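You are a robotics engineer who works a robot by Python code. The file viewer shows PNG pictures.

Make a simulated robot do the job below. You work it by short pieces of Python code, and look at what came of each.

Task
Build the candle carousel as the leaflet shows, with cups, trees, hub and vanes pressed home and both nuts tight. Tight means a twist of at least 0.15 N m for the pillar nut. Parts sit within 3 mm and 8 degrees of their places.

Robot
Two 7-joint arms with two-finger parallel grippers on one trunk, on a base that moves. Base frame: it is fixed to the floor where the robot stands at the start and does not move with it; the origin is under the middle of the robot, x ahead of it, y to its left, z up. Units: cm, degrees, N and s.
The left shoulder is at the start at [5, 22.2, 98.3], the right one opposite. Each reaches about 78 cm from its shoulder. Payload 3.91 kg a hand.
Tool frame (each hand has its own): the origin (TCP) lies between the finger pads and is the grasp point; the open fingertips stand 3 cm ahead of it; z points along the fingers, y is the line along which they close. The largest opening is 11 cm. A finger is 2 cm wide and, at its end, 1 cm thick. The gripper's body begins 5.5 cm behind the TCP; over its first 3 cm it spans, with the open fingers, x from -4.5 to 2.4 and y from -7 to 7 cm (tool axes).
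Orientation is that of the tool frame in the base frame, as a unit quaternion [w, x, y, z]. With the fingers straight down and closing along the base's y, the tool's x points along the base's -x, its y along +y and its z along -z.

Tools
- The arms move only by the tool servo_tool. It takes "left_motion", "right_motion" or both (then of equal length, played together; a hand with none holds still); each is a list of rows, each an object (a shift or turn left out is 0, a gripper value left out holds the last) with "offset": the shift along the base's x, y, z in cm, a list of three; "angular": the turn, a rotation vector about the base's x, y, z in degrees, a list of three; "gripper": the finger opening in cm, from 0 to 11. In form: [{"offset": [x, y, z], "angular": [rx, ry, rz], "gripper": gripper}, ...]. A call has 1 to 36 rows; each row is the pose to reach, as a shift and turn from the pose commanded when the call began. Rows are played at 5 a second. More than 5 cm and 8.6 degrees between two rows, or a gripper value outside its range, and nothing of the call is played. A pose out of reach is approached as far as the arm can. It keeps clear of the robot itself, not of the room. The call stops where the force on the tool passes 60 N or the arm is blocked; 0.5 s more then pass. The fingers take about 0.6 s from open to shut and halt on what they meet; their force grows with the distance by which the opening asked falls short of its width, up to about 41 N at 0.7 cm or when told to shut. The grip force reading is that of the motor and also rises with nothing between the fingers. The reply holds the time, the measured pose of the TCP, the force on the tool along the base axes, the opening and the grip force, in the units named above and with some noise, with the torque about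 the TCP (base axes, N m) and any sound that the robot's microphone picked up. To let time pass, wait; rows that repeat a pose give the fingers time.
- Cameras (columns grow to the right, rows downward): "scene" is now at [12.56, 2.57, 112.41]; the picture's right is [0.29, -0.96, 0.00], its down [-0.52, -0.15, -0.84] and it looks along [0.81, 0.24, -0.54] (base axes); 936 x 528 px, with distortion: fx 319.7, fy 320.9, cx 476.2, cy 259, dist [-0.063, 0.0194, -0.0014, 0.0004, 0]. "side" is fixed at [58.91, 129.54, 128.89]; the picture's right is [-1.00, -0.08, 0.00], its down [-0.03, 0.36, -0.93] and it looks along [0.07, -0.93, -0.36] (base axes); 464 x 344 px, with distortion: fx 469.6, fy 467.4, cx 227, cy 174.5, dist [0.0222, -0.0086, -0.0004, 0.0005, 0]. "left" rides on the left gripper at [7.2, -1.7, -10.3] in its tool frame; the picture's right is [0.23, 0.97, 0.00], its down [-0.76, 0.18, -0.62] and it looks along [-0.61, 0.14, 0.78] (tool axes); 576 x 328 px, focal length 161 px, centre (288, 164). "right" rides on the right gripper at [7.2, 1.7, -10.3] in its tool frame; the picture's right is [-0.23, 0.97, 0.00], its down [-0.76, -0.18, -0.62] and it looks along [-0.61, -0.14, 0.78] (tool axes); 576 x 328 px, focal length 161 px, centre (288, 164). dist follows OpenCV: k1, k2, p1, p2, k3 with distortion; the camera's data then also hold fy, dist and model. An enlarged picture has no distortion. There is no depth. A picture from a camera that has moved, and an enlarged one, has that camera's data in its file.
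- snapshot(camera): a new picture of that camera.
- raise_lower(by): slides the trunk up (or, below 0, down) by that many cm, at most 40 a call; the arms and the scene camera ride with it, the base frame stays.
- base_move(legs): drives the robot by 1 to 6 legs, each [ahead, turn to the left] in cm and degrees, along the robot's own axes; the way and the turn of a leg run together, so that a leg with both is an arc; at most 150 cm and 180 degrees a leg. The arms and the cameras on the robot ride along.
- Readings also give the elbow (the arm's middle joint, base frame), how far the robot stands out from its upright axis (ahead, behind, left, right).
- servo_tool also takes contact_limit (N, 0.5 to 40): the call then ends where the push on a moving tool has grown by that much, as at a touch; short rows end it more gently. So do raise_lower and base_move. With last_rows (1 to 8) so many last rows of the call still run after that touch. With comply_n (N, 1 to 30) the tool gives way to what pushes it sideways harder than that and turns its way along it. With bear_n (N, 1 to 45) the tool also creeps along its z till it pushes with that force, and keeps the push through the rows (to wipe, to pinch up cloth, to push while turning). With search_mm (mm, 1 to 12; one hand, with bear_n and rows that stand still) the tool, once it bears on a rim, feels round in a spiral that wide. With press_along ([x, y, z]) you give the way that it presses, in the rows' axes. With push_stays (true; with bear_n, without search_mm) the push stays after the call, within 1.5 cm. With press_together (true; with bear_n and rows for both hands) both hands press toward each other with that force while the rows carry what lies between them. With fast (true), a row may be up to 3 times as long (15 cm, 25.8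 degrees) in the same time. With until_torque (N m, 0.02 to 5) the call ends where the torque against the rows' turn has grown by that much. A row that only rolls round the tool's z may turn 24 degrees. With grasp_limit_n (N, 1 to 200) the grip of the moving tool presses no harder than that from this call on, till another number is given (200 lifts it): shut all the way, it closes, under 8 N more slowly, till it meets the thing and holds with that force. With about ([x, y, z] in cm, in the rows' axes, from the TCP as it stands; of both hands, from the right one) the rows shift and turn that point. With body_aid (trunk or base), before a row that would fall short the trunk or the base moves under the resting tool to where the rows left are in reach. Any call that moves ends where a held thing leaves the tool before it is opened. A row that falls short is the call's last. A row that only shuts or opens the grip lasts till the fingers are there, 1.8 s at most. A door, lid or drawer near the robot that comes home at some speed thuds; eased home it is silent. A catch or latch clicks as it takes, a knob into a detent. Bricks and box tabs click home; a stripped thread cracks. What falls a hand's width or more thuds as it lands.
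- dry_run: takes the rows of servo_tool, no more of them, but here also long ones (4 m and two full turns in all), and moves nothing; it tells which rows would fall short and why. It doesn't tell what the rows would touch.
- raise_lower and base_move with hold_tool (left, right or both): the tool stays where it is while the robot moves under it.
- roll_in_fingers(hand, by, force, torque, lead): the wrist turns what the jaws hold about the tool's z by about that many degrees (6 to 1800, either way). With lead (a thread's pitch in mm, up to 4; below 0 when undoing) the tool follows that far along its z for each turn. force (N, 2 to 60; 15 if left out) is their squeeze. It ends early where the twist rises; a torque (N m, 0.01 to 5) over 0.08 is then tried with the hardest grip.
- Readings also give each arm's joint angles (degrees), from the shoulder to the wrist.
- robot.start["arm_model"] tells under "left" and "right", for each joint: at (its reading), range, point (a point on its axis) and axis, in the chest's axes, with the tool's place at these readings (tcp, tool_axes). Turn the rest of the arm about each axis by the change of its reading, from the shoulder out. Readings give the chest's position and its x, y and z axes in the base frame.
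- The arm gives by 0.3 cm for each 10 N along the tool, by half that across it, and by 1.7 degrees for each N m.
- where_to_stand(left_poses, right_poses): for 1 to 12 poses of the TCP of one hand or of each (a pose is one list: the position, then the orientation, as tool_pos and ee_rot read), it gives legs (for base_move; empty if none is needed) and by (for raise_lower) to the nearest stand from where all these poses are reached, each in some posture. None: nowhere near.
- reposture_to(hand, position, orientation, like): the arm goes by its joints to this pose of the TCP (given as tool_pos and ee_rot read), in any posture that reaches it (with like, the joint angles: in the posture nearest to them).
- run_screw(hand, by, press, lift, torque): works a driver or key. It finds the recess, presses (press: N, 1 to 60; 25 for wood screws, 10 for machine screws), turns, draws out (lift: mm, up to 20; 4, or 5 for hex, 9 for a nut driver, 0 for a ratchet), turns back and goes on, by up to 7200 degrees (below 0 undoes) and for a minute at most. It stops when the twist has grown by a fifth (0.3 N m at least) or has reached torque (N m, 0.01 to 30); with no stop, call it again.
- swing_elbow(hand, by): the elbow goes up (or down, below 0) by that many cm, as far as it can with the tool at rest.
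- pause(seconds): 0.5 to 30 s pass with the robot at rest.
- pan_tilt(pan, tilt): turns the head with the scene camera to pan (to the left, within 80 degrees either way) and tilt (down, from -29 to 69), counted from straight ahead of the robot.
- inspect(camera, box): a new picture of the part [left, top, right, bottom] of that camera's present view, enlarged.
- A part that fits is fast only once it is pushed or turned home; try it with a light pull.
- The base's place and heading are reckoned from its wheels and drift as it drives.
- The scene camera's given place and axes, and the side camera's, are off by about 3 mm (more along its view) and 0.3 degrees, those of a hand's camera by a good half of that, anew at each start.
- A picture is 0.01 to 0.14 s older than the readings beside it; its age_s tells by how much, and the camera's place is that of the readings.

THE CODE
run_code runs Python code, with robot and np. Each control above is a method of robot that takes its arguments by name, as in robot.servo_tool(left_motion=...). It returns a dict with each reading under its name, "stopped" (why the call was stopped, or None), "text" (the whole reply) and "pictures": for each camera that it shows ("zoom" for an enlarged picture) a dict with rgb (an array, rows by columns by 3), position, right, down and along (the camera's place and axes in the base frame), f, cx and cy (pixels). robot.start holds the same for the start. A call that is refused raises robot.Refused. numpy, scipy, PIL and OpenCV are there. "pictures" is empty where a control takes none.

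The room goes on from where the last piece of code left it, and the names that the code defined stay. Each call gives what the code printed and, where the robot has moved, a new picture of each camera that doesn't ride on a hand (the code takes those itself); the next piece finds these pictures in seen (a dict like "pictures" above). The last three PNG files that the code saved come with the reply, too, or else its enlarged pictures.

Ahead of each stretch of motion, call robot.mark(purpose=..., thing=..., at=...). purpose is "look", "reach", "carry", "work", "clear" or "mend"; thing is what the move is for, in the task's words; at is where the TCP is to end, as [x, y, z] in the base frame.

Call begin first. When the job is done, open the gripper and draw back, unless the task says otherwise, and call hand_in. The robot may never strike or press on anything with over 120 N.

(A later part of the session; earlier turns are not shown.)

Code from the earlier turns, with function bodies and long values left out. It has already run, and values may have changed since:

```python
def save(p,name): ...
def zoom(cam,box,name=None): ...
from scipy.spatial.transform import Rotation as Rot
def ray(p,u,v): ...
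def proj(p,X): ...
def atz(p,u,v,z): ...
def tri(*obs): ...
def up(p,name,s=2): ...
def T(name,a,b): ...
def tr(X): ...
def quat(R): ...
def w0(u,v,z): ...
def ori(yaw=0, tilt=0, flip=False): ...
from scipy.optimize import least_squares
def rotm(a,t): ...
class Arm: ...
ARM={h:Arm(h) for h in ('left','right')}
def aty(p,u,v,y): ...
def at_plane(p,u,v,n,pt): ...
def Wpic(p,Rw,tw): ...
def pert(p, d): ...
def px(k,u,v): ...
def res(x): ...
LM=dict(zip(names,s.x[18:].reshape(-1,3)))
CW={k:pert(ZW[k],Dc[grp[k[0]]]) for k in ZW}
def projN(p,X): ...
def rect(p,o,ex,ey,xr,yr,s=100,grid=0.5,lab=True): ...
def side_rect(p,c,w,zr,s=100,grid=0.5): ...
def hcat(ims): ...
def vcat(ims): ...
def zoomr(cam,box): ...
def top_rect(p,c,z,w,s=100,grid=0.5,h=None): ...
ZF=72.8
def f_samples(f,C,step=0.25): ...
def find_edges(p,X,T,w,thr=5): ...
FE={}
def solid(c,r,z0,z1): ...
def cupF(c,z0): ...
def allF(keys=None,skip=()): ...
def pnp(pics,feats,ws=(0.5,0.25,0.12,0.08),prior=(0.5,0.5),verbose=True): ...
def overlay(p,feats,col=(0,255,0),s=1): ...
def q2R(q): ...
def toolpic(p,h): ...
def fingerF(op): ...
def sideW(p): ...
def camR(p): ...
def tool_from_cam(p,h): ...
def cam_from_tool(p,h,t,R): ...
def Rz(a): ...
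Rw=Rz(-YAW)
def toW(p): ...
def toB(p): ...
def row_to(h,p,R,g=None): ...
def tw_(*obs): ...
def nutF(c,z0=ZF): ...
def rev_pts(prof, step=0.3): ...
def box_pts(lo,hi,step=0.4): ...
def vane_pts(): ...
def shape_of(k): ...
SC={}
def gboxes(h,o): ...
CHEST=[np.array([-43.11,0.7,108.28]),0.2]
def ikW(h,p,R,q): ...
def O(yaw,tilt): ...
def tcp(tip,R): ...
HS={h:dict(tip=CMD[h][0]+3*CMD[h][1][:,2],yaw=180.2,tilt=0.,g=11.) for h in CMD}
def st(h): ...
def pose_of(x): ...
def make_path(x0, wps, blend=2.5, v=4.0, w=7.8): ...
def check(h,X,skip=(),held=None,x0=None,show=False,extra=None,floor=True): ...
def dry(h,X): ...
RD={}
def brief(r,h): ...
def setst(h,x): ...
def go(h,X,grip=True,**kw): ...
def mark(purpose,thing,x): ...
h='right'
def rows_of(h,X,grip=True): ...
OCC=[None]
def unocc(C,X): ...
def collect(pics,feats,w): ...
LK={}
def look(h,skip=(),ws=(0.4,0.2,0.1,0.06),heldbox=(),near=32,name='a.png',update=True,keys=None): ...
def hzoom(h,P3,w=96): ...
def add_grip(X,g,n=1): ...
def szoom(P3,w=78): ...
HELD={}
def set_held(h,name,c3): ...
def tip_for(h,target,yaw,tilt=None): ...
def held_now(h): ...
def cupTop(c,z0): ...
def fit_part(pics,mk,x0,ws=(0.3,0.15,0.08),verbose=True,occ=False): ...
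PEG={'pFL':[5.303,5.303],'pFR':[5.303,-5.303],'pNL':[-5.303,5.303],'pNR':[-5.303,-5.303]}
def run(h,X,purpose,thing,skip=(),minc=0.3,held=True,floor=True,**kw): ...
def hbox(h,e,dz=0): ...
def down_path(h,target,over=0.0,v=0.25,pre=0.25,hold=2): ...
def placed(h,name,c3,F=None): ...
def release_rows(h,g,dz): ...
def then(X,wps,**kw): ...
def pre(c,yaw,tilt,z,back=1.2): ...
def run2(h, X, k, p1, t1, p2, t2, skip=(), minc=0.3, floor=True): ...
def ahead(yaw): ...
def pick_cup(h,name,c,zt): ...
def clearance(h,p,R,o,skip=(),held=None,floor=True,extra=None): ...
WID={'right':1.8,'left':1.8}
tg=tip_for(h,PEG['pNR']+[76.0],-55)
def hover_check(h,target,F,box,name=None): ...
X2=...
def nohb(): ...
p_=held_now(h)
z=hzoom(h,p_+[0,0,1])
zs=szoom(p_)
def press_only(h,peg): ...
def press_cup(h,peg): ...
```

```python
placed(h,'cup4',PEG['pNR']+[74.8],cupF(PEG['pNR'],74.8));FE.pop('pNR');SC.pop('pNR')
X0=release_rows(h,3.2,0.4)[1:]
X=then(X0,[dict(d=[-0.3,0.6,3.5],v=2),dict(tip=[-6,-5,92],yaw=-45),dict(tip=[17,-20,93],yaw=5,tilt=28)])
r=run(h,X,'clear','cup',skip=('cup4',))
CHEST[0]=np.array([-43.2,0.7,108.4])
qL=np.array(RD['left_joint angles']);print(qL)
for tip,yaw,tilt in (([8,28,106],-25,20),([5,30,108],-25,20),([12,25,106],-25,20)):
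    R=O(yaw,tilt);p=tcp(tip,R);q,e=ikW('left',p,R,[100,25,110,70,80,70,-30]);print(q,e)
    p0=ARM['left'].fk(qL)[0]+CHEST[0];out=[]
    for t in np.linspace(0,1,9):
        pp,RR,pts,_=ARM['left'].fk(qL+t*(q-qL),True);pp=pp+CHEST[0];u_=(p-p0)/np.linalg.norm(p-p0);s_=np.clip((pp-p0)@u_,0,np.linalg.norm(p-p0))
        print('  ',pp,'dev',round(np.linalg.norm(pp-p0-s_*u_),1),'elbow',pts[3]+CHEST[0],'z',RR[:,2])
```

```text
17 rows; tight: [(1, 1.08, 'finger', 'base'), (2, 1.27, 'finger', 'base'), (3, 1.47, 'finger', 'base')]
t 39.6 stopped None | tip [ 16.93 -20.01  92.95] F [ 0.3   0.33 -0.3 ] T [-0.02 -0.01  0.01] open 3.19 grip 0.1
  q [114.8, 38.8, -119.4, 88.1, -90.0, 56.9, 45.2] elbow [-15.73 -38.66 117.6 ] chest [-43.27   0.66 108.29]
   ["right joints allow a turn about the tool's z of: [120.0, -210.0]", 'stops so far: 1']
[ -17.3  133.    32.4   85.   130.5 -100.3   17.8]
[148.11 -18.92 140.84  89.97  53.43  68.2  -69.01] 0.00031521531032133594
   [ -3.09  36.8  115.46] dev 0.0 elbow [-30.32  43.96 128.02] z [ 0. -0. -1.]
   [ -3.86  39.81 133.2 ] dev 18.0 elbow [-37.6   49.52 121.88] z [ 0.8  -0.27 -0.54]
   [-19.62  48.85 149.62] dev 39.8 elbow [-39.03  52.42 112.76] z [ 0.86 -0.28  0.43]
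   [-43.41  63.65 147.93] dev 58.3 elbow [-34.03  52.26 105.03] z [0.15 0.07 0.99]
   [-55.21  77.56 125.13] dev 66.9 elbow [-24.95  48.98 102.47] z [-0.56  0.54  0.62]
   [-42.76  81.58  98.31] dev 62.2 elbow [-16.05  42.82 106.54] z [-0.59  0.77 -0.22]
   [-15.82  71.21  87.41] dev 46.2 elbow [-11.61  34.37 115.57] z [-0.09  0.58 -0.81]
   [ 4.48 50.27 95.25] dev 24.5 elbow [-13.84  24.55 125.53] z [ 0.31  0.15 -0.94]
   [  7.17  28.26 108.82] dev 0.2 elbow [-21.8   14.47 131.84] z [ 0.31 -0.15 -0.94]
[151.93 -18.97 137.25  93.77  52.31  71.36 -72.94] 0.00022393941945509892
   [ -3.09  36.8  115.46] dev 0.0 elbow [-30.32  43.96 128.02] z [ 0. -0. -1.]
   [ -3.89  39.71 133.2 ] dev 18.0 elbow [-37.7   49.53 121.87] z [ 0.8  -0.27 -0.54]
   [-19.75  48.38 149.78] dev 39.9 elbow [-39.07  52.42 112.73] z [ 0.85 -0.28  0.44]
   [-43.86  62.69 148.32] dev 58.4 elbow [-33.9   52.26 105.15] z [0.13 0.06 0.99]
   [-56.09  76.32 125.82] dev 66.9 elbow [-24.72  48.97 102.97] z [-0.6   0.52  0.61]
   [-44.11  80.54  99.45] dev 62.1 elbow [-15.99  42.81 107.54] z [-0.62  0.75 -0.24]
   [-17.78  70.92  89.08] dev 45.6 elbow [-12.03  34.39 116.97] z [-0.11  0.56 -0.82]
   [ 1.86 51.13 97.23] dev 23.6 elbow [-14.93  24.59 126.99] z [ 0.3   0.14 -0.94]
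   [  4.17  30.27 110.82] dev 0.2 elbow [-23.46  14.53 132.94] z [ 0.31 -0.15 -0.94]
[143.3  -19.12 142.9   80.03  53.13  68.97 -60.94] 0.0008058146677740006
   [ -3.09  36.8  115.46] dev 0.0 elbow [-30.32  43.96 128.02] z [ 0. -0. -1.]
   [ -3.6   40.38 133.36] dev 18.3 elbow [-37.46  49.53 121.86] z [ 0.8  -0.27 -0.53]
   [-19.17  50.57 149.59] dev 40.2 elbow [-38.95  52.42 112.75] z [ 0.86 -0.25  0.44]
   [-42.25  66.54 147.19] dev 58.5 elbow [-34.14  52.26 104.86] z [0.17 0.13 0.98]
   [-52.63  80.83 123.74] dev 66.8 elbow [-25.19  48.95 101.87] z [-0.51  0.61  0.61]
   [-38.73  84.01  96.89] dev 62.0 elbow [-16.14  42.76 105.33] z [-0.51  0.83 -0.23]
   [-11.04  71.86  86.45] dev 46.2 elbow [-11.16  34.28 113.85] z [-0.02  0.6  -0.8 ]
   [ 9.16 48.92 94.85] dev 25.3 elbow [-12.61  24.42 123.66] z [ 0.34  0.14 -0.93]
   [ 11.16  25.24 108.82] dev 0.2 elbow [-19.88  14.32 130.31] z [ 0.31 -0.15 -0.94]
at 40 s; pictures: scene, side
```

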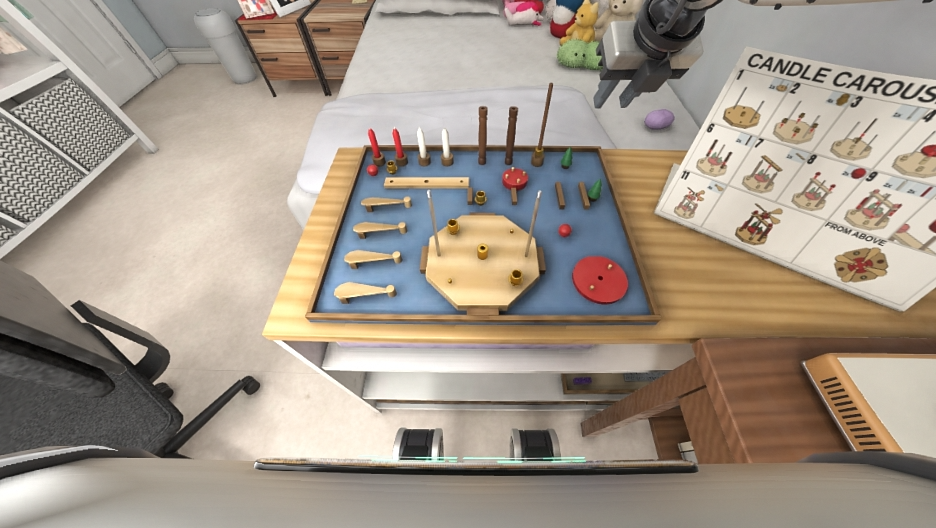

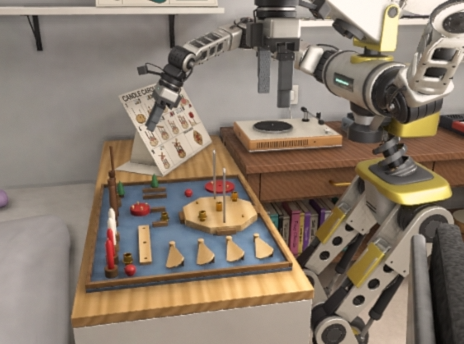

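```python
h='left'
def ik_swivel(h,p,R,q0):
    sols=[]
    for q2 in(10,20,30,40,50):
        for q3 in(70,90,110,125):
            q=np.array(q0,float);q[1]=q2;q[2]=q3*(1 if h=='left' else -1)
            q,e=ikW(h,p,R,q)
            if e<0.05:sols.append(q)
    return sols
xt=np.array([9,27,104,-25,20,3.6]);p,R=pose_of(xt)
sols=ik_swivel(h,p,R,[100,25,110,70,80,70,-30])
for q in sorted(sols,key=lambda q:q[1])[::3]:print(q)
```

```text
[144.76 -20.9  140.25  90.12  57.29  66.99 -69.85]
[144.99 -20.65 140.66  90.13  56.88  66.71 -69.65]
[145.81 -19.68 142.22  90.12  55.33  65.65 -68.88]
[145.91 -19.57 142.41  90.13  55.14  65.52 -68.78]
[146.19 -19.23 142.94  90.15  54.6   65.14 -68.51]
at 40 s; pictures: none, as the robot has not moved
```

```python
def ik_fix(h,p,R,q0,j,val):
    Rc=Rz(CHEST[1]);pc=Rc.T@(p-CHEST[0]);Rr=Rc.T@R;a=ARM[h];idx=[i for i in range(7) if i!=j]
    def f(x):
        q=np.zeros(7);q[idx]=x;q[j]=val;pp,RR=a.fk(q);return np.r_[pp-pc,20*Rot.from_matrix(RR@Rr.T).as_rotvec()]
    x0=np.clip(np.array(q0,float)[idx],a.rng[idx,0]+1,a.rng[idx,1]-1)
    s=least_squares(f,x0,bounds=(a.rng[idx,0],a.rng[idx,1]));q=np.zeros(7);q[idx]=s.x;q[j]=val;return q,np.linalg.norm(s.fun)
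for q3 in(60,75,90,105,120,135):
    q,e=ik_fix(h,p,R,[110,30,q3,80,80,70,-30],2,q3);print(q,round(e,2),ARM[h].fk(q,True)[2][3]+CHEST[0])
```

```text
[ 91.87 -23.    60.    78.86 115.12 115.   -70.52] 4.09 [-10.18  12.88 110.32]
[101.87 -23.    75.    76.32 103.93 114.89 -74.38] 3.99 [-10.76  13.07 114.7 ]
[111.1  -23.    90.    74.42  92.4  106.76 -74.99] 4.39 [-11.91  13.13 118.55]
[120.49 -23.   105.    76.31  81.44  97.24 -75.23] 3.99 [-13.68  13.07 122.24]
[130.68 -23.   120.    81.69  71.34  85.51 -74.8 ] 2.7 [-16.26  12.89 125.95]
[141.59 -23.   135.    89.27  61.74  71.14 -72.01] 0.32 [-19.73  12.6  129.42]
at 40 s; pictures: none, as the robot has not moved
```

```python
QF={'left':np.array([100,25,-110,70,-80,65,30.]),'right':np.array([100,25,-110,70,-80,65,30.])}
for q3 in(-60,-75,-90,-105,-120,-135):
    q,e=ik_fix(h,p,R,QF[h],2,q3);print(q,round(e,2),ARM[h].fk(q,True)[2][3]+CHEST[0])
```

```text
[ 91.23  49.97 -60.    90.14 -94.32 101.55  13.51] 0.0 [-17.75  44.59 109.83]
[101.38  52.6  -75.    90.14 -87.45  94.47  13.62] 0.0 [-19.07  45.39 112.77]
[111.91  53.44 -90.    90.14 -81.08  87.92  12.97] 0.0 [-20.26  45.63 115.61]
[ 122.44   52.6  -105.     90.15  -74.58   81.49   11.58] 0.0 [-21.37  45.39 118.48]
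[ 132.59   49.96 -120.     90.15  -67.23   74.79    9.21] 0.0 [-22.45  44.59 121.51]
[ 141.87   45.14 -135.     90.15  -58.07   67.56    5.27] 0.0 [-23.5   43.02 124.82]
at 40 s; pictures: none, as the robot has not moved
```

```python
mark('reach','cup',xt)
try:
    r=robot.reposture_to(hand='left',position=[float(a) for a in toB(p)],orientation=[float(a) for a in quat(Rw.T@R)],like=[101,52,-75,90,-87,94,14]);brief(r,h)
    xt[5]=11;setst(h,xt)
except robot.Refused as e: print('refused',e)
```

```text
t 45.5 stopped None | tip [  9.05  26.93 103.92] F [-0.36  0.2   0.2 ] T [ 0.01 -0.01  0.03] open 11.02 grip 0.0
  q [99.4, 52.5, -72.9, 90.5, -88.6, 95.0, 13.6] elbow [-19.14  45.56 112.3 ] chest [-43.28   0.69 108.74]
   ['stops so far: 1']
at 46 s; pictures: scene, side
```

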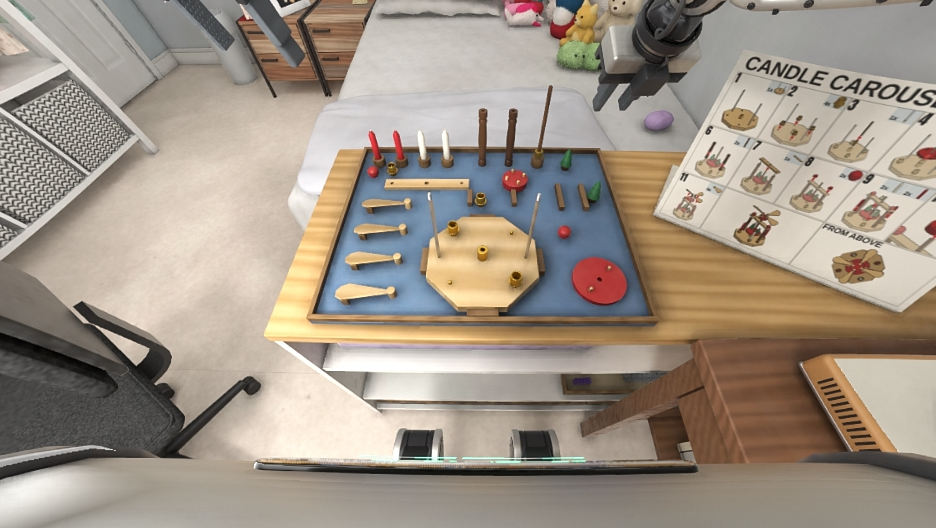

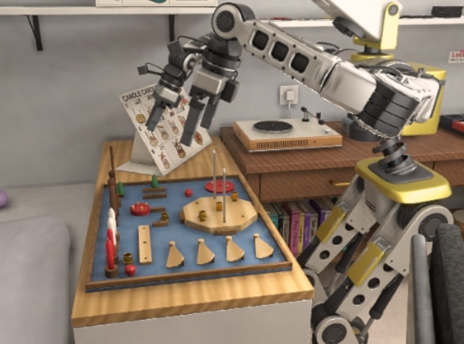

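```python
c=np.array([24.06,19.84,0])
for yaw in (-10,-15,-20,-25,-30):
    R=O(yaw,20);print(yaw,clearance(h,tcp(np.r_[c[:2],74.38]+.15*ahead(yaw),R),R,3.1,skip=('cup1',)),clearance(h,tcp(np.r_[c[:2],74.38],R),R,3.1,skip=('cup1','bar')),ik_fix(h,tcp(np.r_[c[:2],74.38],R),R,QF[h],2,-100))
X=make_path(st(h),[dict(tip=pre(c,-20,20,84,3.0),yaw=-20,g=3.1),dict(tip=pre(c,-20,20,78.2,1.2),v=2.5)])
r=run(h,X,'reach','cup')
look(h);z=hzoom(h,np.r_[c[:2],74.5])
c=np.r_[fit_part([z],lambda c:cupTop(c,ZF),c[:2],(0.1,0.05),occ=True),0]
```

```text
-10 (0.3, 'finger', 'nutL') (0.25, 'finger', 'nutL') (array([  79.61,   16.87, -100.  ,   38.96,  -91.25,   54.62,   14.47]), np.float64(1.1175192071082004e-10))
-15 (0.3, 'finger', 'nutL') (0.27, 'finger', 'nutL') (array([  79.57,   17.09, -100.  ,   38.06,  -88.43,   54.24,    7.21]), np.float64(2.2584965178192924e-10))
-20 (0.4, 'finger', 'nutL') (0.28, 'finger', 'nutL') (array([  79.5 ,   17.04, -100.  ,   36.66,  -85.37,   54.15,   -0.38]), np.float64(8.536939039013557e-15))
-25 (0.48, 'finger', 'nutL') (0.38, 'finger', 'nutL') (array([  79.4 ,   16.7 , -100.  ,   34.69,  -82.11,   54.41,   -8.29]), np.float64(5.899793310655618e-14))
-30 (0.64, 'finger', 'nutL') (0.51, 'finger', 'nutL') (array([  79.26,   16.  , -100.  ,   32.05,  -78.69,   55.07,  -16.5 ]), np.float64(3.021592836638454e-13))
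11 rows; tight: []
t 48.3 stopped None | tip [22.95 20.26 78.22] F [ 0.5  -0.45 -0.3 ] T [-0.02  0.01  0.  ] open 3.12 grip 0.1
  q [76.1, 23.3, -81.5, 48.8, -103.4, 63.7, 5.2] elbow [-10.95  33.15 102.14] chest [-43.28   0.69 108.74]
   ["left joints allow a turn about the tool's z of: [170.0, -170.0]", 'stops so far: 1']
pnp [ 0.05 -0.06 -0.04 -0.07 -0.14 -0.34] n 322 med 0.009
tip seen [23.016, 20.187, 78.15] minus believed [0.084, -0.063, -0.05] rot [-0.07 -0.14 -0.34] tiles 7
fit [24.044, 19.832] n 40 med 0.003
at 48 s; pictures: scene, side, a.png
```

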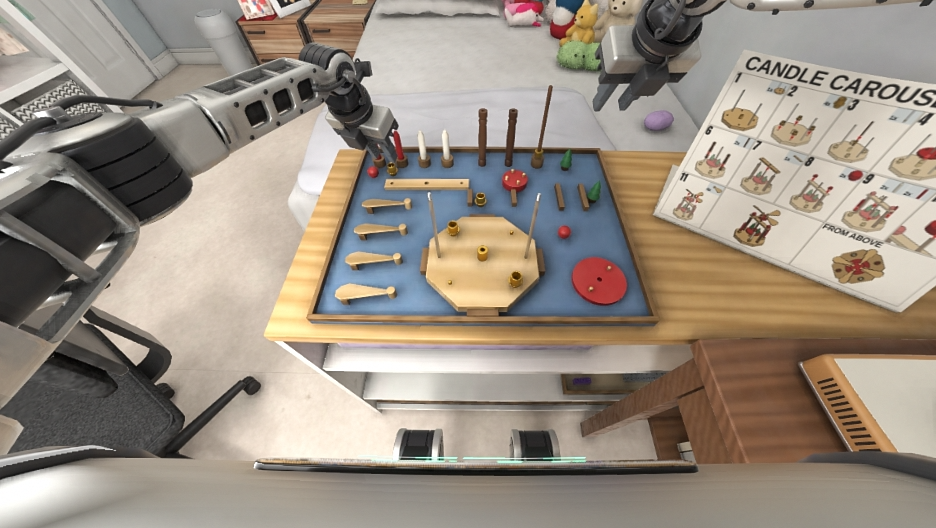

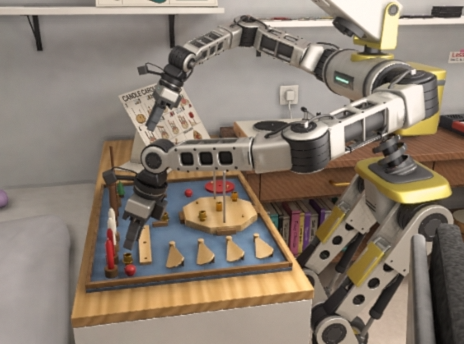

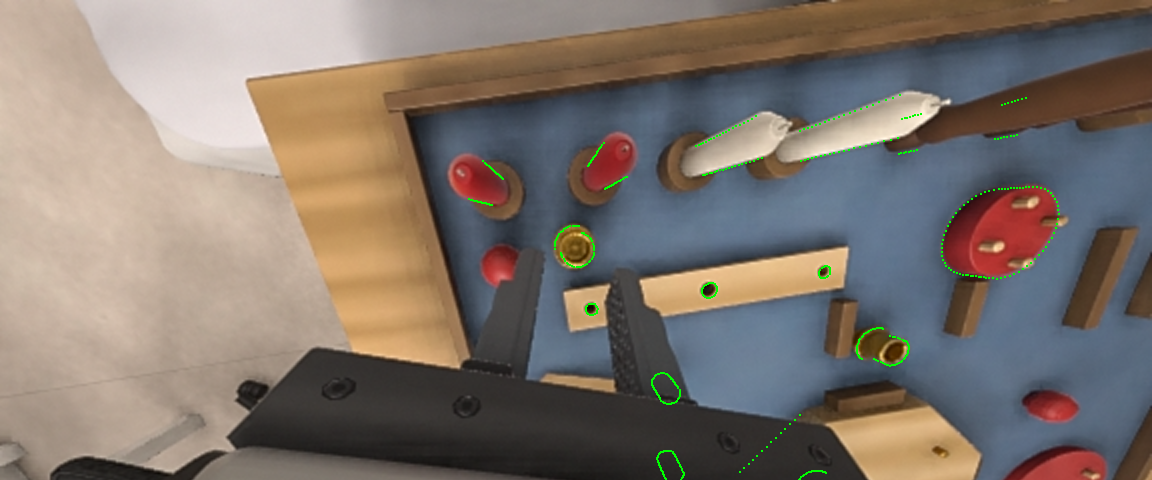

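```python
def pick_cup(h,name,c,zt,g=None):
    t=np.r_[c[:2],zt]+0.15*ahead(HS[h]['yaw'])
    X=add_grip(make_path(st(h),[dict(tip=t+[0,0,1.2],v=1.5,g=g or HS[h]['g']),dict(tip=t,v=0.8)],blend=1.5),0)
    r=run(h,X,'reach','cup',skip=(name,),minc=0.1)
    assert 1.5<r[h+'_opening']<1.9
    look(h,skip=(name,),name=None);z=hzoom(h,np.r_[c[:2],74.5])
    cc=fit_part([z],lambda c:cupTop(c,ZF),c[:2],(0.1,0.05),occ=True);set_held(h,name,np.r_[cc,ZF]);HS[h]['g']=0.
    return overlay(z,cupTop(cc,ZF))
im1=pick_cup(h,'cup1',c,74.38,g=2.7);save(im1,'a.png')
for yw in(35,40,45,50):
    tg=tip_for(h,PEG['pNL']+[74.8],yw);R=O(yw,20);print(yw,clearance(h,tcp(tg,R),R,3.2,skip=('base','pNL')))
tg=tip_for(h,PEG['pNL']+[76.0],48)
X=make_path(st(h),[dict(d=[0,0,3.5],v=2),dict(tip=[16,13,85],yaw=10),dict(tip=[3,1.5,86],yaw=48),dict(tip=tg+[0,-1.0,6]),dict(tip=tg,v=1.8)])
o=check(h,X,held=HELD[h]['cloud']);dry(h,X)
```

```text
6 rows; tight: [(2, 1.46, 'finger', 'nutL'), (3, 0.91, 'finger', 'nutL'), (4, 0.58, 'finger', 'nutL'), (5, 0.52, 'finger', 'nutL'), (6, 0.9, 'finger', 'nutL')]
t 50.1 stopped None | tip [23.95 19.81 74.29] F [-0.17  0.15  0.9 ] T [ 0.01 -0.02  0.  ] open 1.68 grip 40.8
  q [73.3, 17.0, -81.1, 36.5, -102.4, 59.3, -1.1] elbow [-10.38  29.88 100.69] chest [-43.28   0.7  108.74]
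   ["left joints allow a turn about the tool's z of: [170.0, -170.0]", 'stops so far: 1']
pnp [-0.09  0.01  0.02  0.19 -0.09 -0.31] n 274 med 0.008
tip seen [24.113, 19.856, 74.396] minus believed [-0.072, 0.075, 0.016] rot [ 0.19 -0.09 -0.31] tiles 7
fit [24.048, 19.884] n 27 med 0.003
held at (tool) [-0.61  0.    4.48]
35 (1.14, 'cam', 'rodL')
40 (1.48, 'cam', 'rodL')
45 (1.86, 'cam', 'rodL')
50 (2.27, 'cam', 'rodL')
19 rows; tight: [(1, 0.86, 'finger', 'nutL'), (2, 1.17, 'finger', 'nutL'), (18, 0.96, 'held', 'pNL'), (19, 0.67, 'held', 'pNL')]
dry: every row is in reach
at 50 s; pictures: scene, side, a.png
```

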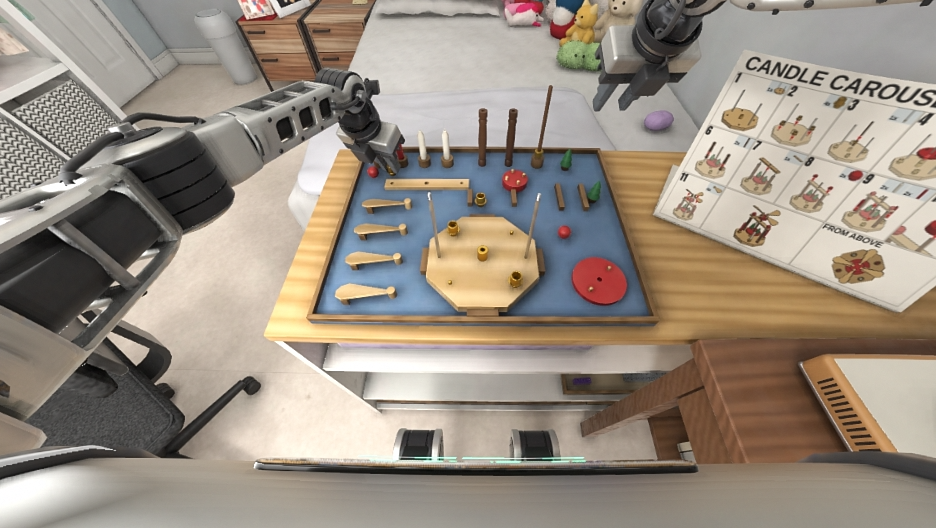

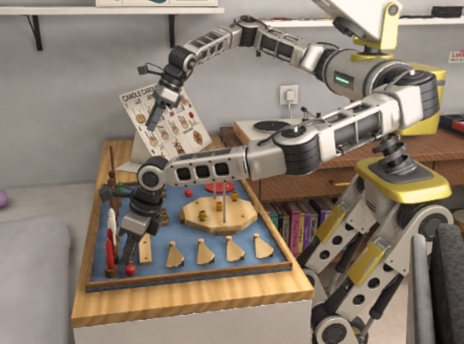

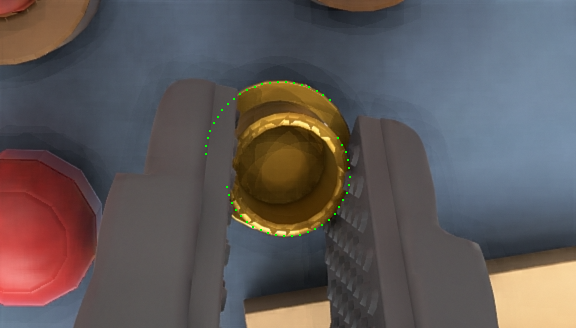

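```python
r=run(h,X,'carry','cup')
r=press_cup(h,'pNL')
```

```text
19 rows; tight: [(1, 0.86, 'finger', 'nutL'), (2, 1.17, 'finger', 'nutL'), (18, 0.96, 'held', 'pNL'), (19, 0.67, 'held', 'pNL')]
t 54.3 stopped None | tip [-5.24  5.41 77.65] F [-0.31 -0.75  0.5 ] T [-0.05  0.04  0.03] open 1.68 grip 41.2
  q [81.4, 13.2, -102.4, 107.4, -114.1, 95.4, 144.7] elbow [ -9.18  27.9  104.34] chest [-43.24   0.61 109.08]
   ["left joints allow a turn about the tool's z of: [320.0, -40.0]", 'stops so far: 1']
pnp [ 0.09  0.    0.04 -0.02  0.02 -0.01] n 324 med 0.01
tip seen [-5.173, 5.354, 77.637] minus believed [0.084, -0.003, 0.041] rot [-0.02  0.02 -0.01] tiles 6
held [-5.22, 5.299, 76.041] off [0.083, -0.004]
fit [-5.272, 5.297] n 26 med 0.011
t 56.3 stopped None | tip [-5.4   5.24 76.44] F [-0.79  2.81  7.4 ] T [ 0.02 -0.05  0.05] open 1.68 grip 41.0
  q [80.0, 12.9, -103.6, 106.5, -115.8, 94.4, 145.0] elbow [ -9.48  27.6  103.61] chest [-43.25   0.69 109.11]
   ["left joints allow a turn about the tool's z of: [320.0, -40.0]", 'heard: snap', 'stops so far: 1']
pnp [ 0.04 -0.01  0.4  -0.01  0.08  0.05] n 308 med 0.012
tip seen [-5.235, 5.343, 76.396] minus believed [0.022, -0.015, 0.4] rot [-0.01  0.08  0.05] tiles 6
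held [-5.28  5.29 74.8 ]
at 56 s; pictures: scene, side, a.png, b.png
```

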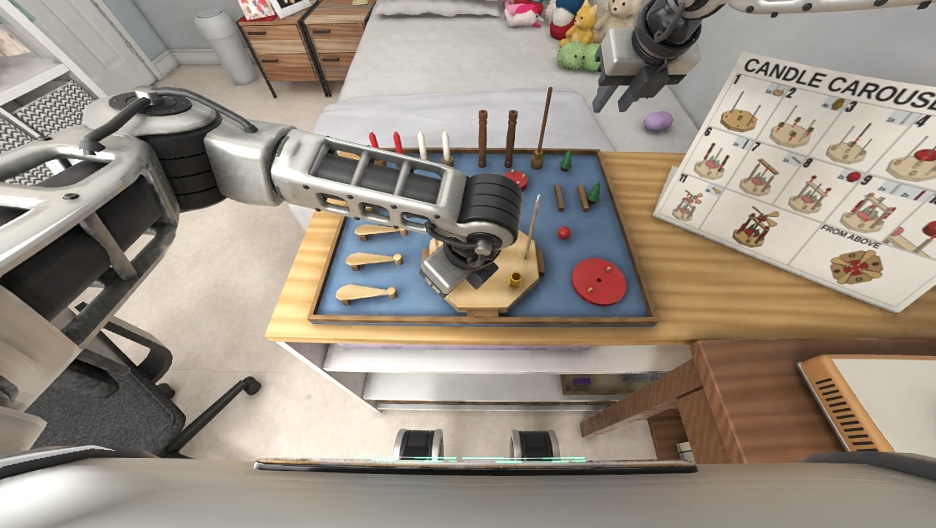

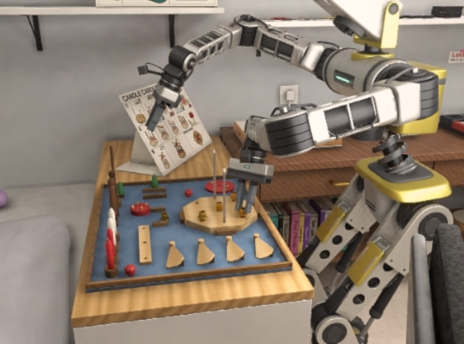

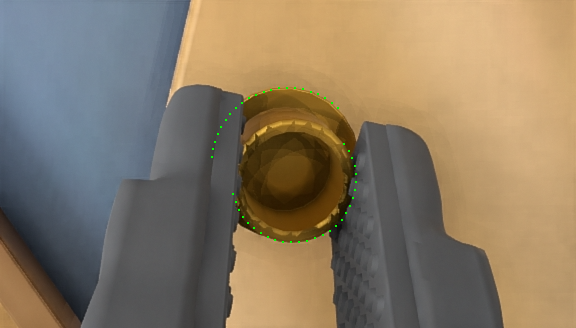

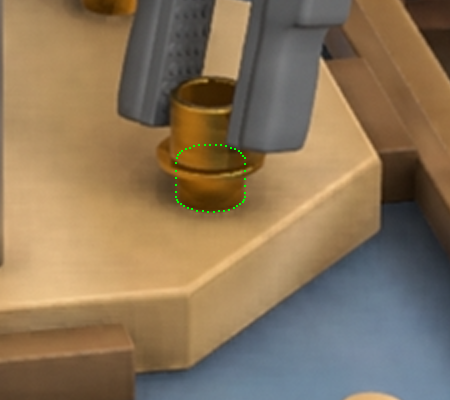

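```python
placed(h,'cup1',PEG['pNL']+[74.8],cupF(PEG['pNL'],74.8));FE.pop('pNL');SC.pop('pNL')
def release(h,g,dz,d,thing,skip,v=2,minc=0.1,**kw):
    X=then(release_rows(h,g,dz)[1:],[dict(d=d,v=v,**kw)],blend=1.5)
    return run(h,X,'clear',thing,skip=skip,minc=minc)
r=release(h,3.2,0.4,[-0.3,-0.6,3.0],'cup',('cup1',))
c=np.array([14.656,0.323,0])
X=make_path(st(h),[dict(tip=[-4,2,86],yaw=35),dict(tip=[10,0.5,87],yaw=-50),dict(tip=pre(c,-90,20,82,2.2),yaw=-90),dict(tip=pre(c,-90,20,78.2,1.2),v=2)])
r=run(h,X,'reach','cup',minc=0.8)
look(h);z=hzoom(h,np.r_[c[:2],74.5])
c=np.r_[fit_part([z],lambda c:cupTop(c,ZF),c[:2],(0.1,0.05),occ=True),0]
```

```text
6 rows; tight: [(1, 1.07, 'finger', 'base'), (2, 1.26, 'finger', 'base'), (3, 1.47, 'finger', 'base')]
t 57.8 stopped None | tip [-5.64  4.76 79.41] F [ 0.24 -0.27  0.1 ] T [-0.01  0.01  0.02] open 3.24 grip 0.0
  q [82.6, 12.4, -100.4, 108.4, -112.2, 97.8, 145.6] elbow [ -8.9   27.26 105.04] chest [-43.21   0.69 109.1 ]
   ["left joints allow a turn about the tool's z of: [320.0, -30.0]", 'stops so far: 1']
23 rows; tight: []
t 62.7 stopped None | tip [14.57  1.58 78.15] F [-0.23 -0.46 -0.7 ] T [-0.01 -0.02 -0.04] open 3.24 grip 0.1
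  q [77.8, 7.7, -86.6, 45.6, -83.3, 70.8, -55.7] elbow [ -9.17  25.08 102.8 ] chest [-43.2    0.69 109.1 ]
   ["left joints allow a turn about the tool's z of: [110.0, -230.0]", 'stops so far: 1']
pnp [-0.03  0.08  0.05  0.05 -0.05  0.11] n 369 med 0.012
tip seen [14.631, 1.614, 78.248] minus believed [-0.025, 0.091, 0.048] rot [ 0.05 -0.05  0.11] tiles 8
fit [14.631, 0.321] n 53 med 0.006
at 63 s; pictures: scene, side, a.png
```

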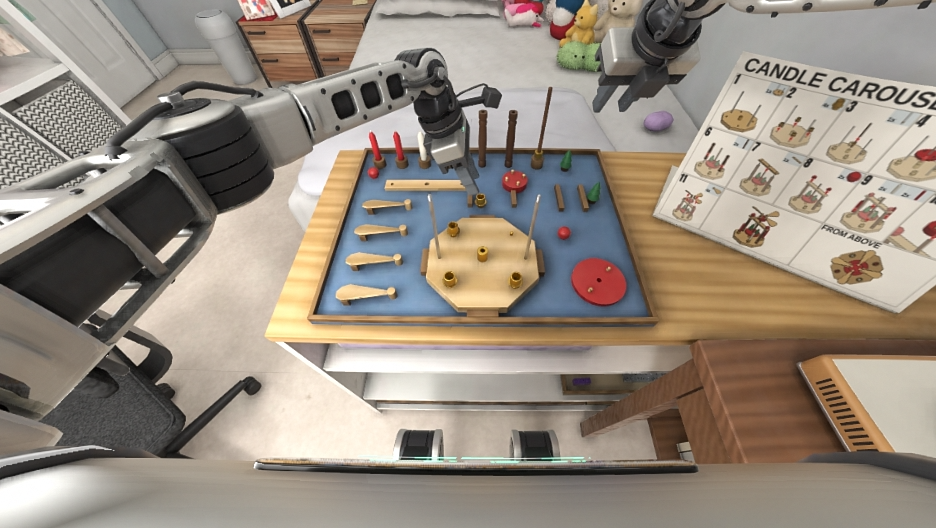

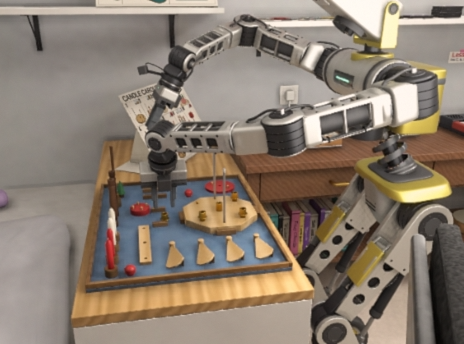

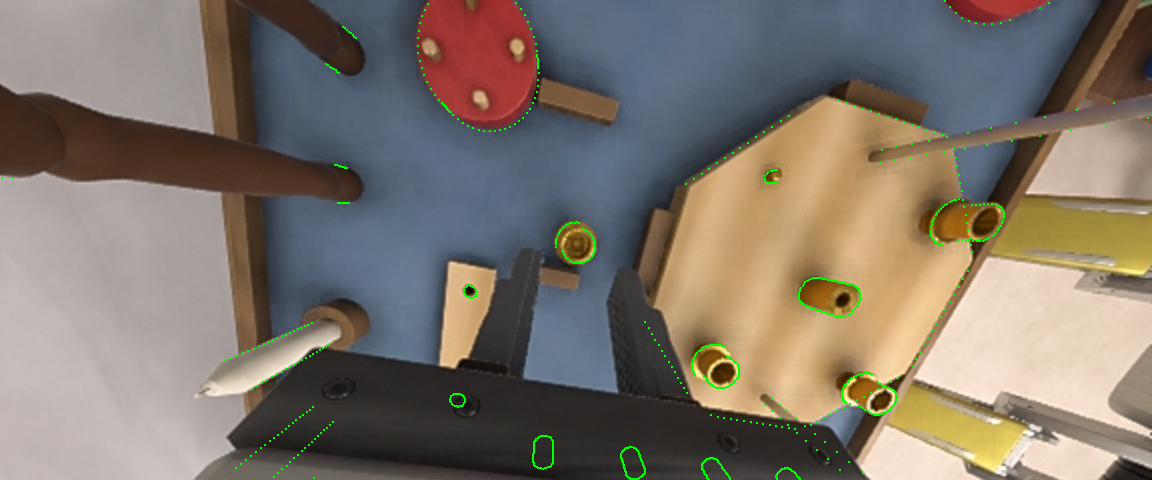

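```python
im1=pick_cup(h,'cup2',c,74.38)
tg=tip_for(h,PEG['pFR']+[76.0],-90)
X=make_path(st(h),[dict(d=[0,0,4.0],v=2),dict(tip=tg+[1.5,0.3,2.0],v=3),dict(tip=tg,v=1.5)])
r=run(h,X,'carry','cup')
r=press_cup(h,'pFR')
```

```text
7 rows; tight: [(4, 1.24, 'finger', 'blocks'), (5, 0.95, 'finger', 'blocks'), (6, 0.88, 'finger', 'blocks'), (7, 0.88, 'finger', 'blocks')]
t 64.7 stopped None | tip [14.53  0.08 74.16] F [0.01 0.41 0.2 ] T [ 0.04 -0.    0.  ] open 1.67 grip 40.5
  q [74.1, 2.5, -87.2, 37.4, -84.0, 67.6, -59.4] elbow [ -9.72  22.16 101.1 ] chest [-43.21   0.69 109.1 ]
   ["left joints allow a turn about the tool's z of: [110.0, -230.0]", 'stops so far: 1']
pnp [-0.05 -0.03 -0.11  0.02 -0.05  0.13] n 262 med 0.012
tip seen [14.591, 0.142, 74.266] minus believed [-0.04, -0.03, -0.114] rot [ 0.02 -0.05  0.13] tiles 7
fit [14.615, 0.342] n 26 med 0.003
held at (tool) [-0.69 -0.02  4.31]
10 rows; tight: [(1, 0.47, 'held', 'blocks'), (2, 0.83, 'held', 'blocks'), (3, 1.46, 'held', 'blocks'), (8, 1.37, 'held', 'pFR'), (9, 0.79, 'held', 'pFR'), (10, 0.67, 'held', 'pFR')]
t 67.0 stopped None | tip [ 5.25 -5.54 77.56] F [-0.18 -1.4   0.9 ] T [ 0.    0.01 -0.02] open 1.67 grip 40.5
  q [77.1, 10.6, -91.6, 73.1, -91.4, 64.8, -29.4] elbow [ -9.53  26.43 102.38] chest [-43.21   0.69 109.1 ]
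   ["left joints allow a turn about the tool's z of: [140.0, -200.0]", 'stops so far: 1']
pnp [-0.04  0.03  0.12  0.03 -0.16  0.1 ] n 213 med 0.011
tip seen [5.276, -5.469, 77.578] minus believed [-0.004, 0.035, 0.112] rot [ 0.03 -0.16  0.1 ] tiles 8
held [5.303, -5.268, 76.112] off [-0.0, 0.035]
fit [5.292, -5.265] n 26 med 0.003
t 69.1 stopped None | tip [ 5.17 -5.52 76.32] F [-1.61  1.69  6.9 ] T [0.05 0.06 0.03] open 1.67 grip 40.7
  q [75.8, 10.1, -92.2, 71.9, -92.0, 63.6, -30.2] elbow [ -9.71  26.27 101.65] chest [-43.25   0.7  109.11]
   ["left joints allow a turn about the tool's z of: [140.0, -200.0]", 'heard: snap', 'stops so far: 1']
pnp [-0.09  0.01  0.44  0.02 -0.26  0.05] n 197 med 0.011
tip seen [5.254, -5.489, 76.294] minus believed [-0.022, 0.014, 0.428] rot [ 0.02 -0.26  0.05] tiles 7
held [ 5.28 -5.29 74.83]
at 69 s; pictures: scene, side, a.png, b.png
```

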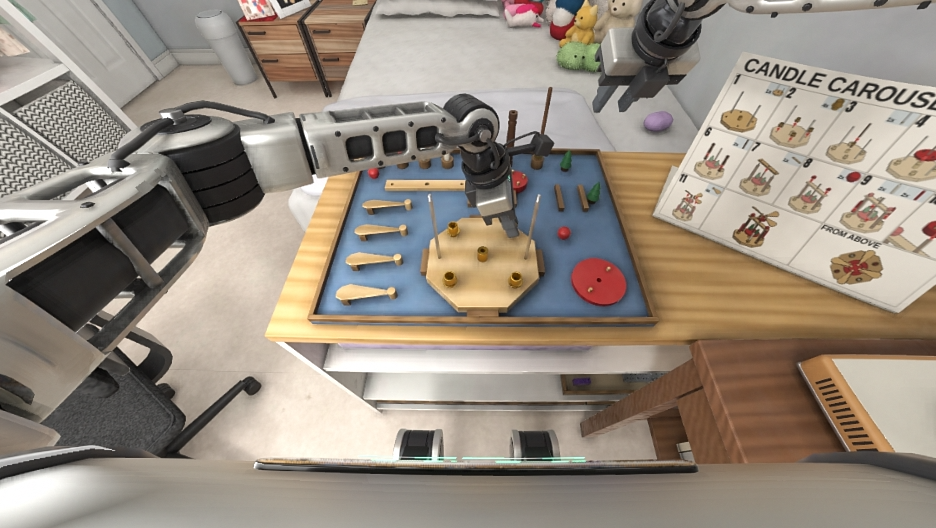

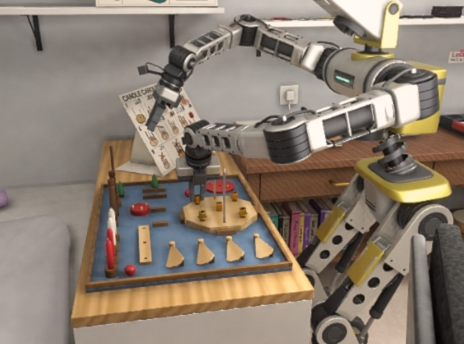

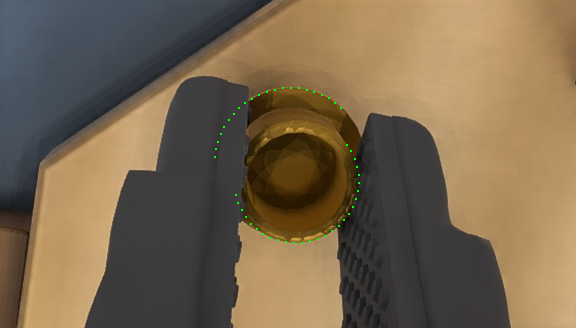

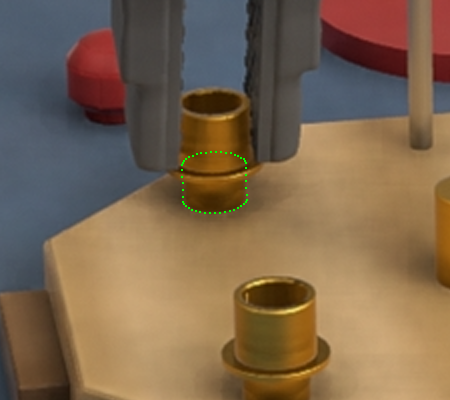

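```python
placed(h,'cup2',PEG['pFR']+[74.8],cupF(PEG['pFR'],74.8));FE.pop('pFR');SC.pop('pFR')
X=then(release_rows(h,3.2,0.4)[1:],[dict(d=[0.6,0.8,3.5],v=2),dict(tip=[11,2,89],yaw=-80),dict(tip=[15,21,99],yaw=-22,tilt=35,g=3.6)])
r=run(h,X,'clear','cup',skip=('cup2',))
h='right';WID[h]=0.8
c=LM['spin']
for tilt in(28,32,35):
  for yaw in(0,8,15):
    R=O(yaw,tilt);t=np.r_[c[:2],84]+0.55*ahead(yaw);p=tcp(t,R);q,e=ik_fix(h,p,R,QF[h],2,-115)
    print(tilt,yaw,clearance(h,p,R,2.6,skip=('spin',)),clearance(h,p,R,2.6),q[3].round(),round(e,2))
```

```text
18 rows; tight: [(1, 0.93, 'finger', 'base'), (2, 1.13, 'finger', 'base'), (3, 1.33, 'finger', 'base')]
t 73.1 stopped None | tip [14.97 20.91 98.96] F [-0.25 -0.14  0.2 ] T [-0.03 -0.02  0.06] open 3.57 grip 0.1
  q [98.7, 49.9, -86.1, 94.9, -97.7, 68.0, 25.3] elbow [-17.91  44.53 111.51] chest [-43.24   0.58 108.4 ]
   ["left joints allow a turn about the tool's z of: [190.0, -150.0]", 'stops so far: 1']
28 0 (2.79, 'finger', 'pil2') (0.92, 'finger', 'spin') 37.0 0.0
28 8 (2.89, 'finger', 'pil2') (0.91, 'finger', 'spin') 38.0 0.0
28 15 (2.95, 'finger', 'pil2') (0.9, 'finger', 'spin') 37.0 0.0
32 0 (2.8, 'finger', 'pil2') (0.92, 'finger', 'spin') 46.0 0.0
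32 8 (2.91, 'finger', 'pil2') (0.91, 'finger', 'spin') 46.0 0.0
32 15 (2.96, 'finger', 'pil2') (0.9, 'finger', 'spin') 46.0 0.0
35 0 (2.81, 'finger', 'pil2') (0.92, 'finger', 'spin') 51.0 0.0
35 8 (2.94, 'finger', 'pil2') (0.91, 'finger', 'spin') 51.0 0.0
35 15 (2.96, 'finger', 'pil2') (0.9, 'finger', 'spin') 51.0 0.0
at 73 s; pictures: scene, side
```

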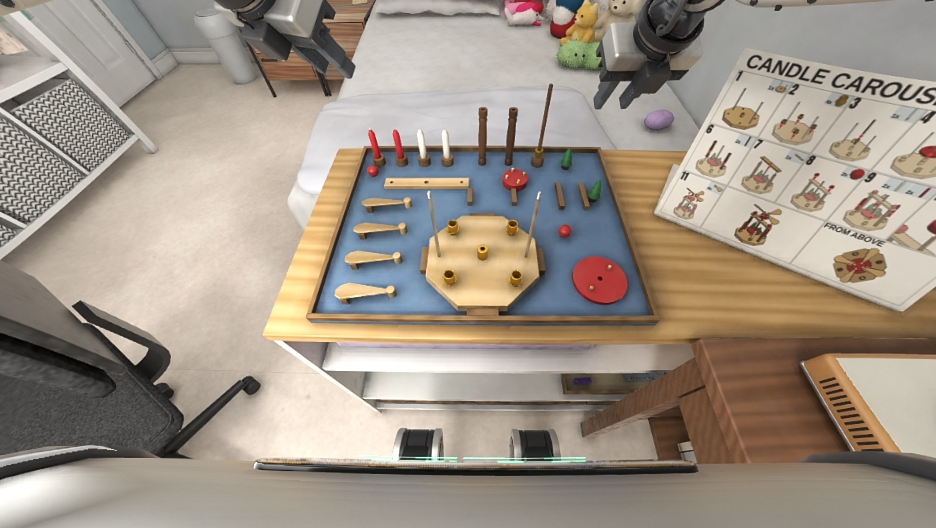

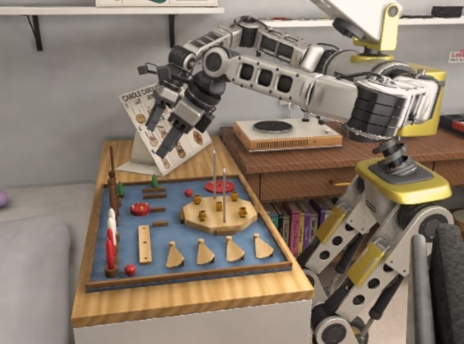

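```python
tg=np.r_[c[:2],84]+0.55*ahead(8)
X=make_path(st(h),[dict(tip=tg-3.2*ahead(8)+[0,0,1.5],yaw=8,tilt=28,g=2.6,v=3)])
r=run(h,X,'reach','spindle')
look(h,skip=('spin',))
def rodF(c,r,z0,z1): return [('cyl',c,r,z0,z1)]
def axis_fit(pics,c,r,zs,ws=(0.2,0.1,0.06),occ=False):
    return [fit_part(pics,lambda x:rodF(x,r,a,b),c[:2],ws,occ=occ) for a,b in zs]
z1=hzoom(h,np.r_[c[:2],77],144);z2=hzoom(h,np.r_[c[:2],87],144)
zs=szoom(np.r_[c[:2],84],110)
axis_fit([z1,z2],c,0.4,[(77.5,80),(82,85),(87,90.3)],occ=True)
axis_fit([CW['s6'],CW['t6'],CW['d4']],c,0.4,[(77.5,80),(82,85),(87,90.3)])
save(hcat([overlay(z1,FE['spin']+solid(c,.9,75.4,76.6)),overlay(z2,FE['spin'])]),'b.png')
```

```text
7 rows; tight: []
t 74.9 stopped None | tip [ 24.8  -12.95  85.32] F [-0.19  1.19  0.3 ] T [0.01 0.02 0.02] open 2.69 grip 0.1
  q [98.3, 17.7, -116.6, 57.0, -85.7, 50.8, 34.7] elbow [ -9.31 -28.53 111.85] chest [-43.24   0.58 108.4 ]
   ["right joints allow a turn about the tool's z of: [140.0, -200.0]", 'stops so far: 1']
pnp [ 0.03 -0.04  0.05 -0.21  0.22 -0.39] n 222 med 0.017
tip seen [24.848, -12.919, 85.547] minus believed [-0.017, -0.088, 0.047] rot [-0.21  0.22 -0.39] tiles 3
fit [27.551, -12.485] n 80 med 0.0
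fit [27.553, -12.479] n 80 med 0.004
fit [27.54, -12.492] n 80 med 0.001
fit [27.472, -12.481] n 90 med 0.013
fit [27.513, -12.492] n 109 med 0.012
fit [27.515, -12.496] n 120 med 0.01
at 75 s; pictures: scene, side, a.png, b.png
```

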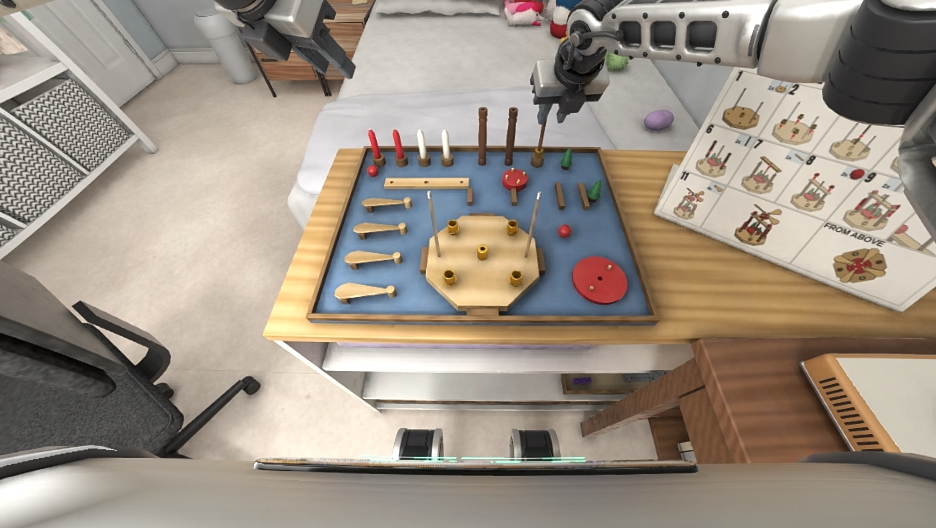

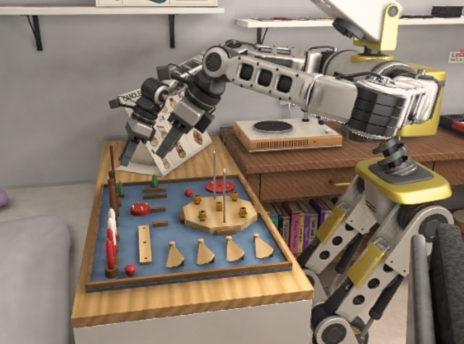

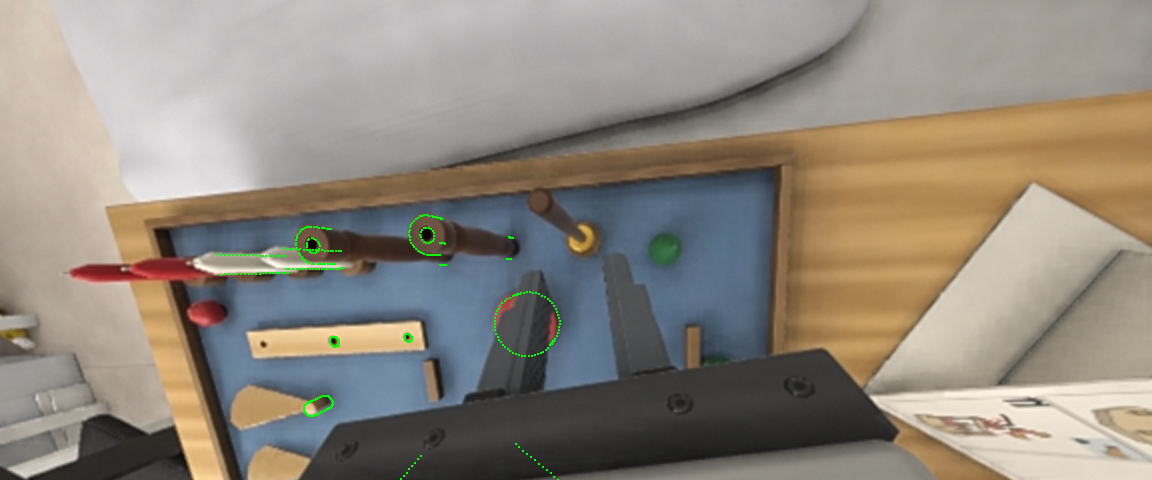

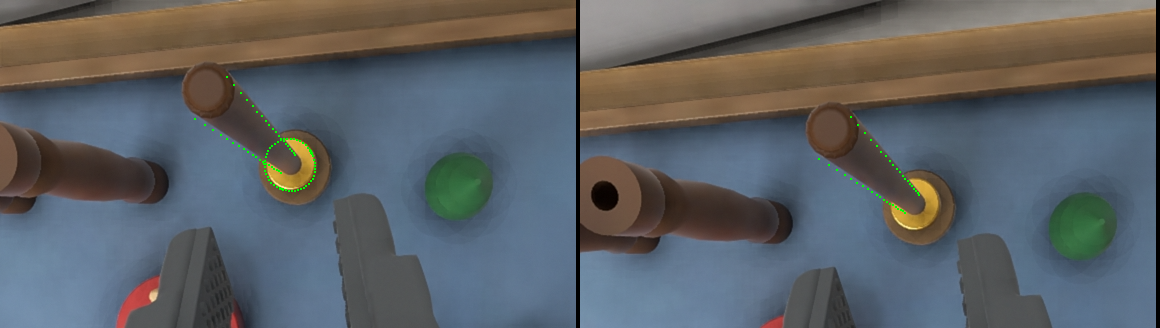

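```python
c=np.array([27.54,-12.487,0]);tg=np.r_[c[:2],84]+0.55*ahead(8)
X=add_grip(make_path(st(h),[dict(tip=tg,v=1.2)],blend=1.5),0)
r=run(h,X,'reach','spindle',skip=('spin',));HS[h]['g']=0.
look(h,skip=('spin',),name=None)
z2=hzoom(h,np.r_[c[:2],87],96)
ct=fit_part([z2],lambda x:[('circ',[x[0],x[1],90.72],0.4,'far'),('cyl',x,0.4,88.5,90.6)],c[:2],(0.15,0.08,0.04),occ=True)
zs=szoom(np.r_[c[:2],84],110)
save(hcat([overlay(z2,[('circ',[ct[0],ct[1],90.72],0.4,'all')]),overlay(zs,rodF(c,.4,77,90.7))]),'b.png')
```

```text
6 rows; tight: []
t 76.8 stopped None | tip [ 27.97 -12.43  83.88] F [-1.3   0.56  0.9 ] T [-0.02 -0.01  0.05] open 0.64 grip 40.9
  q [91.9, 9.6, -112.8, 37.9, -81.4, 51.8, 22.4] elbow [ -8.29 -24.79 108.58] chest [-43.25   0.58 108.4 ]
   ["right joints allow a turn about the tool's z of: [150.0, -190.0]", 'stops so far: 1']
pnp [-0.01  0.08 -0.05 -0.19  0.1   0.2 ] n 191 med 0.011
tip seen [28.045, -12.38, 83.947] minus believed [-0.039, 0.03, -0.053] rot [-0.19  0.1   0.2 ] tiles 3
fit [27.486, -12.454] n 55 med 0.003
at 77 s; pictures: scene, side, b.png
```

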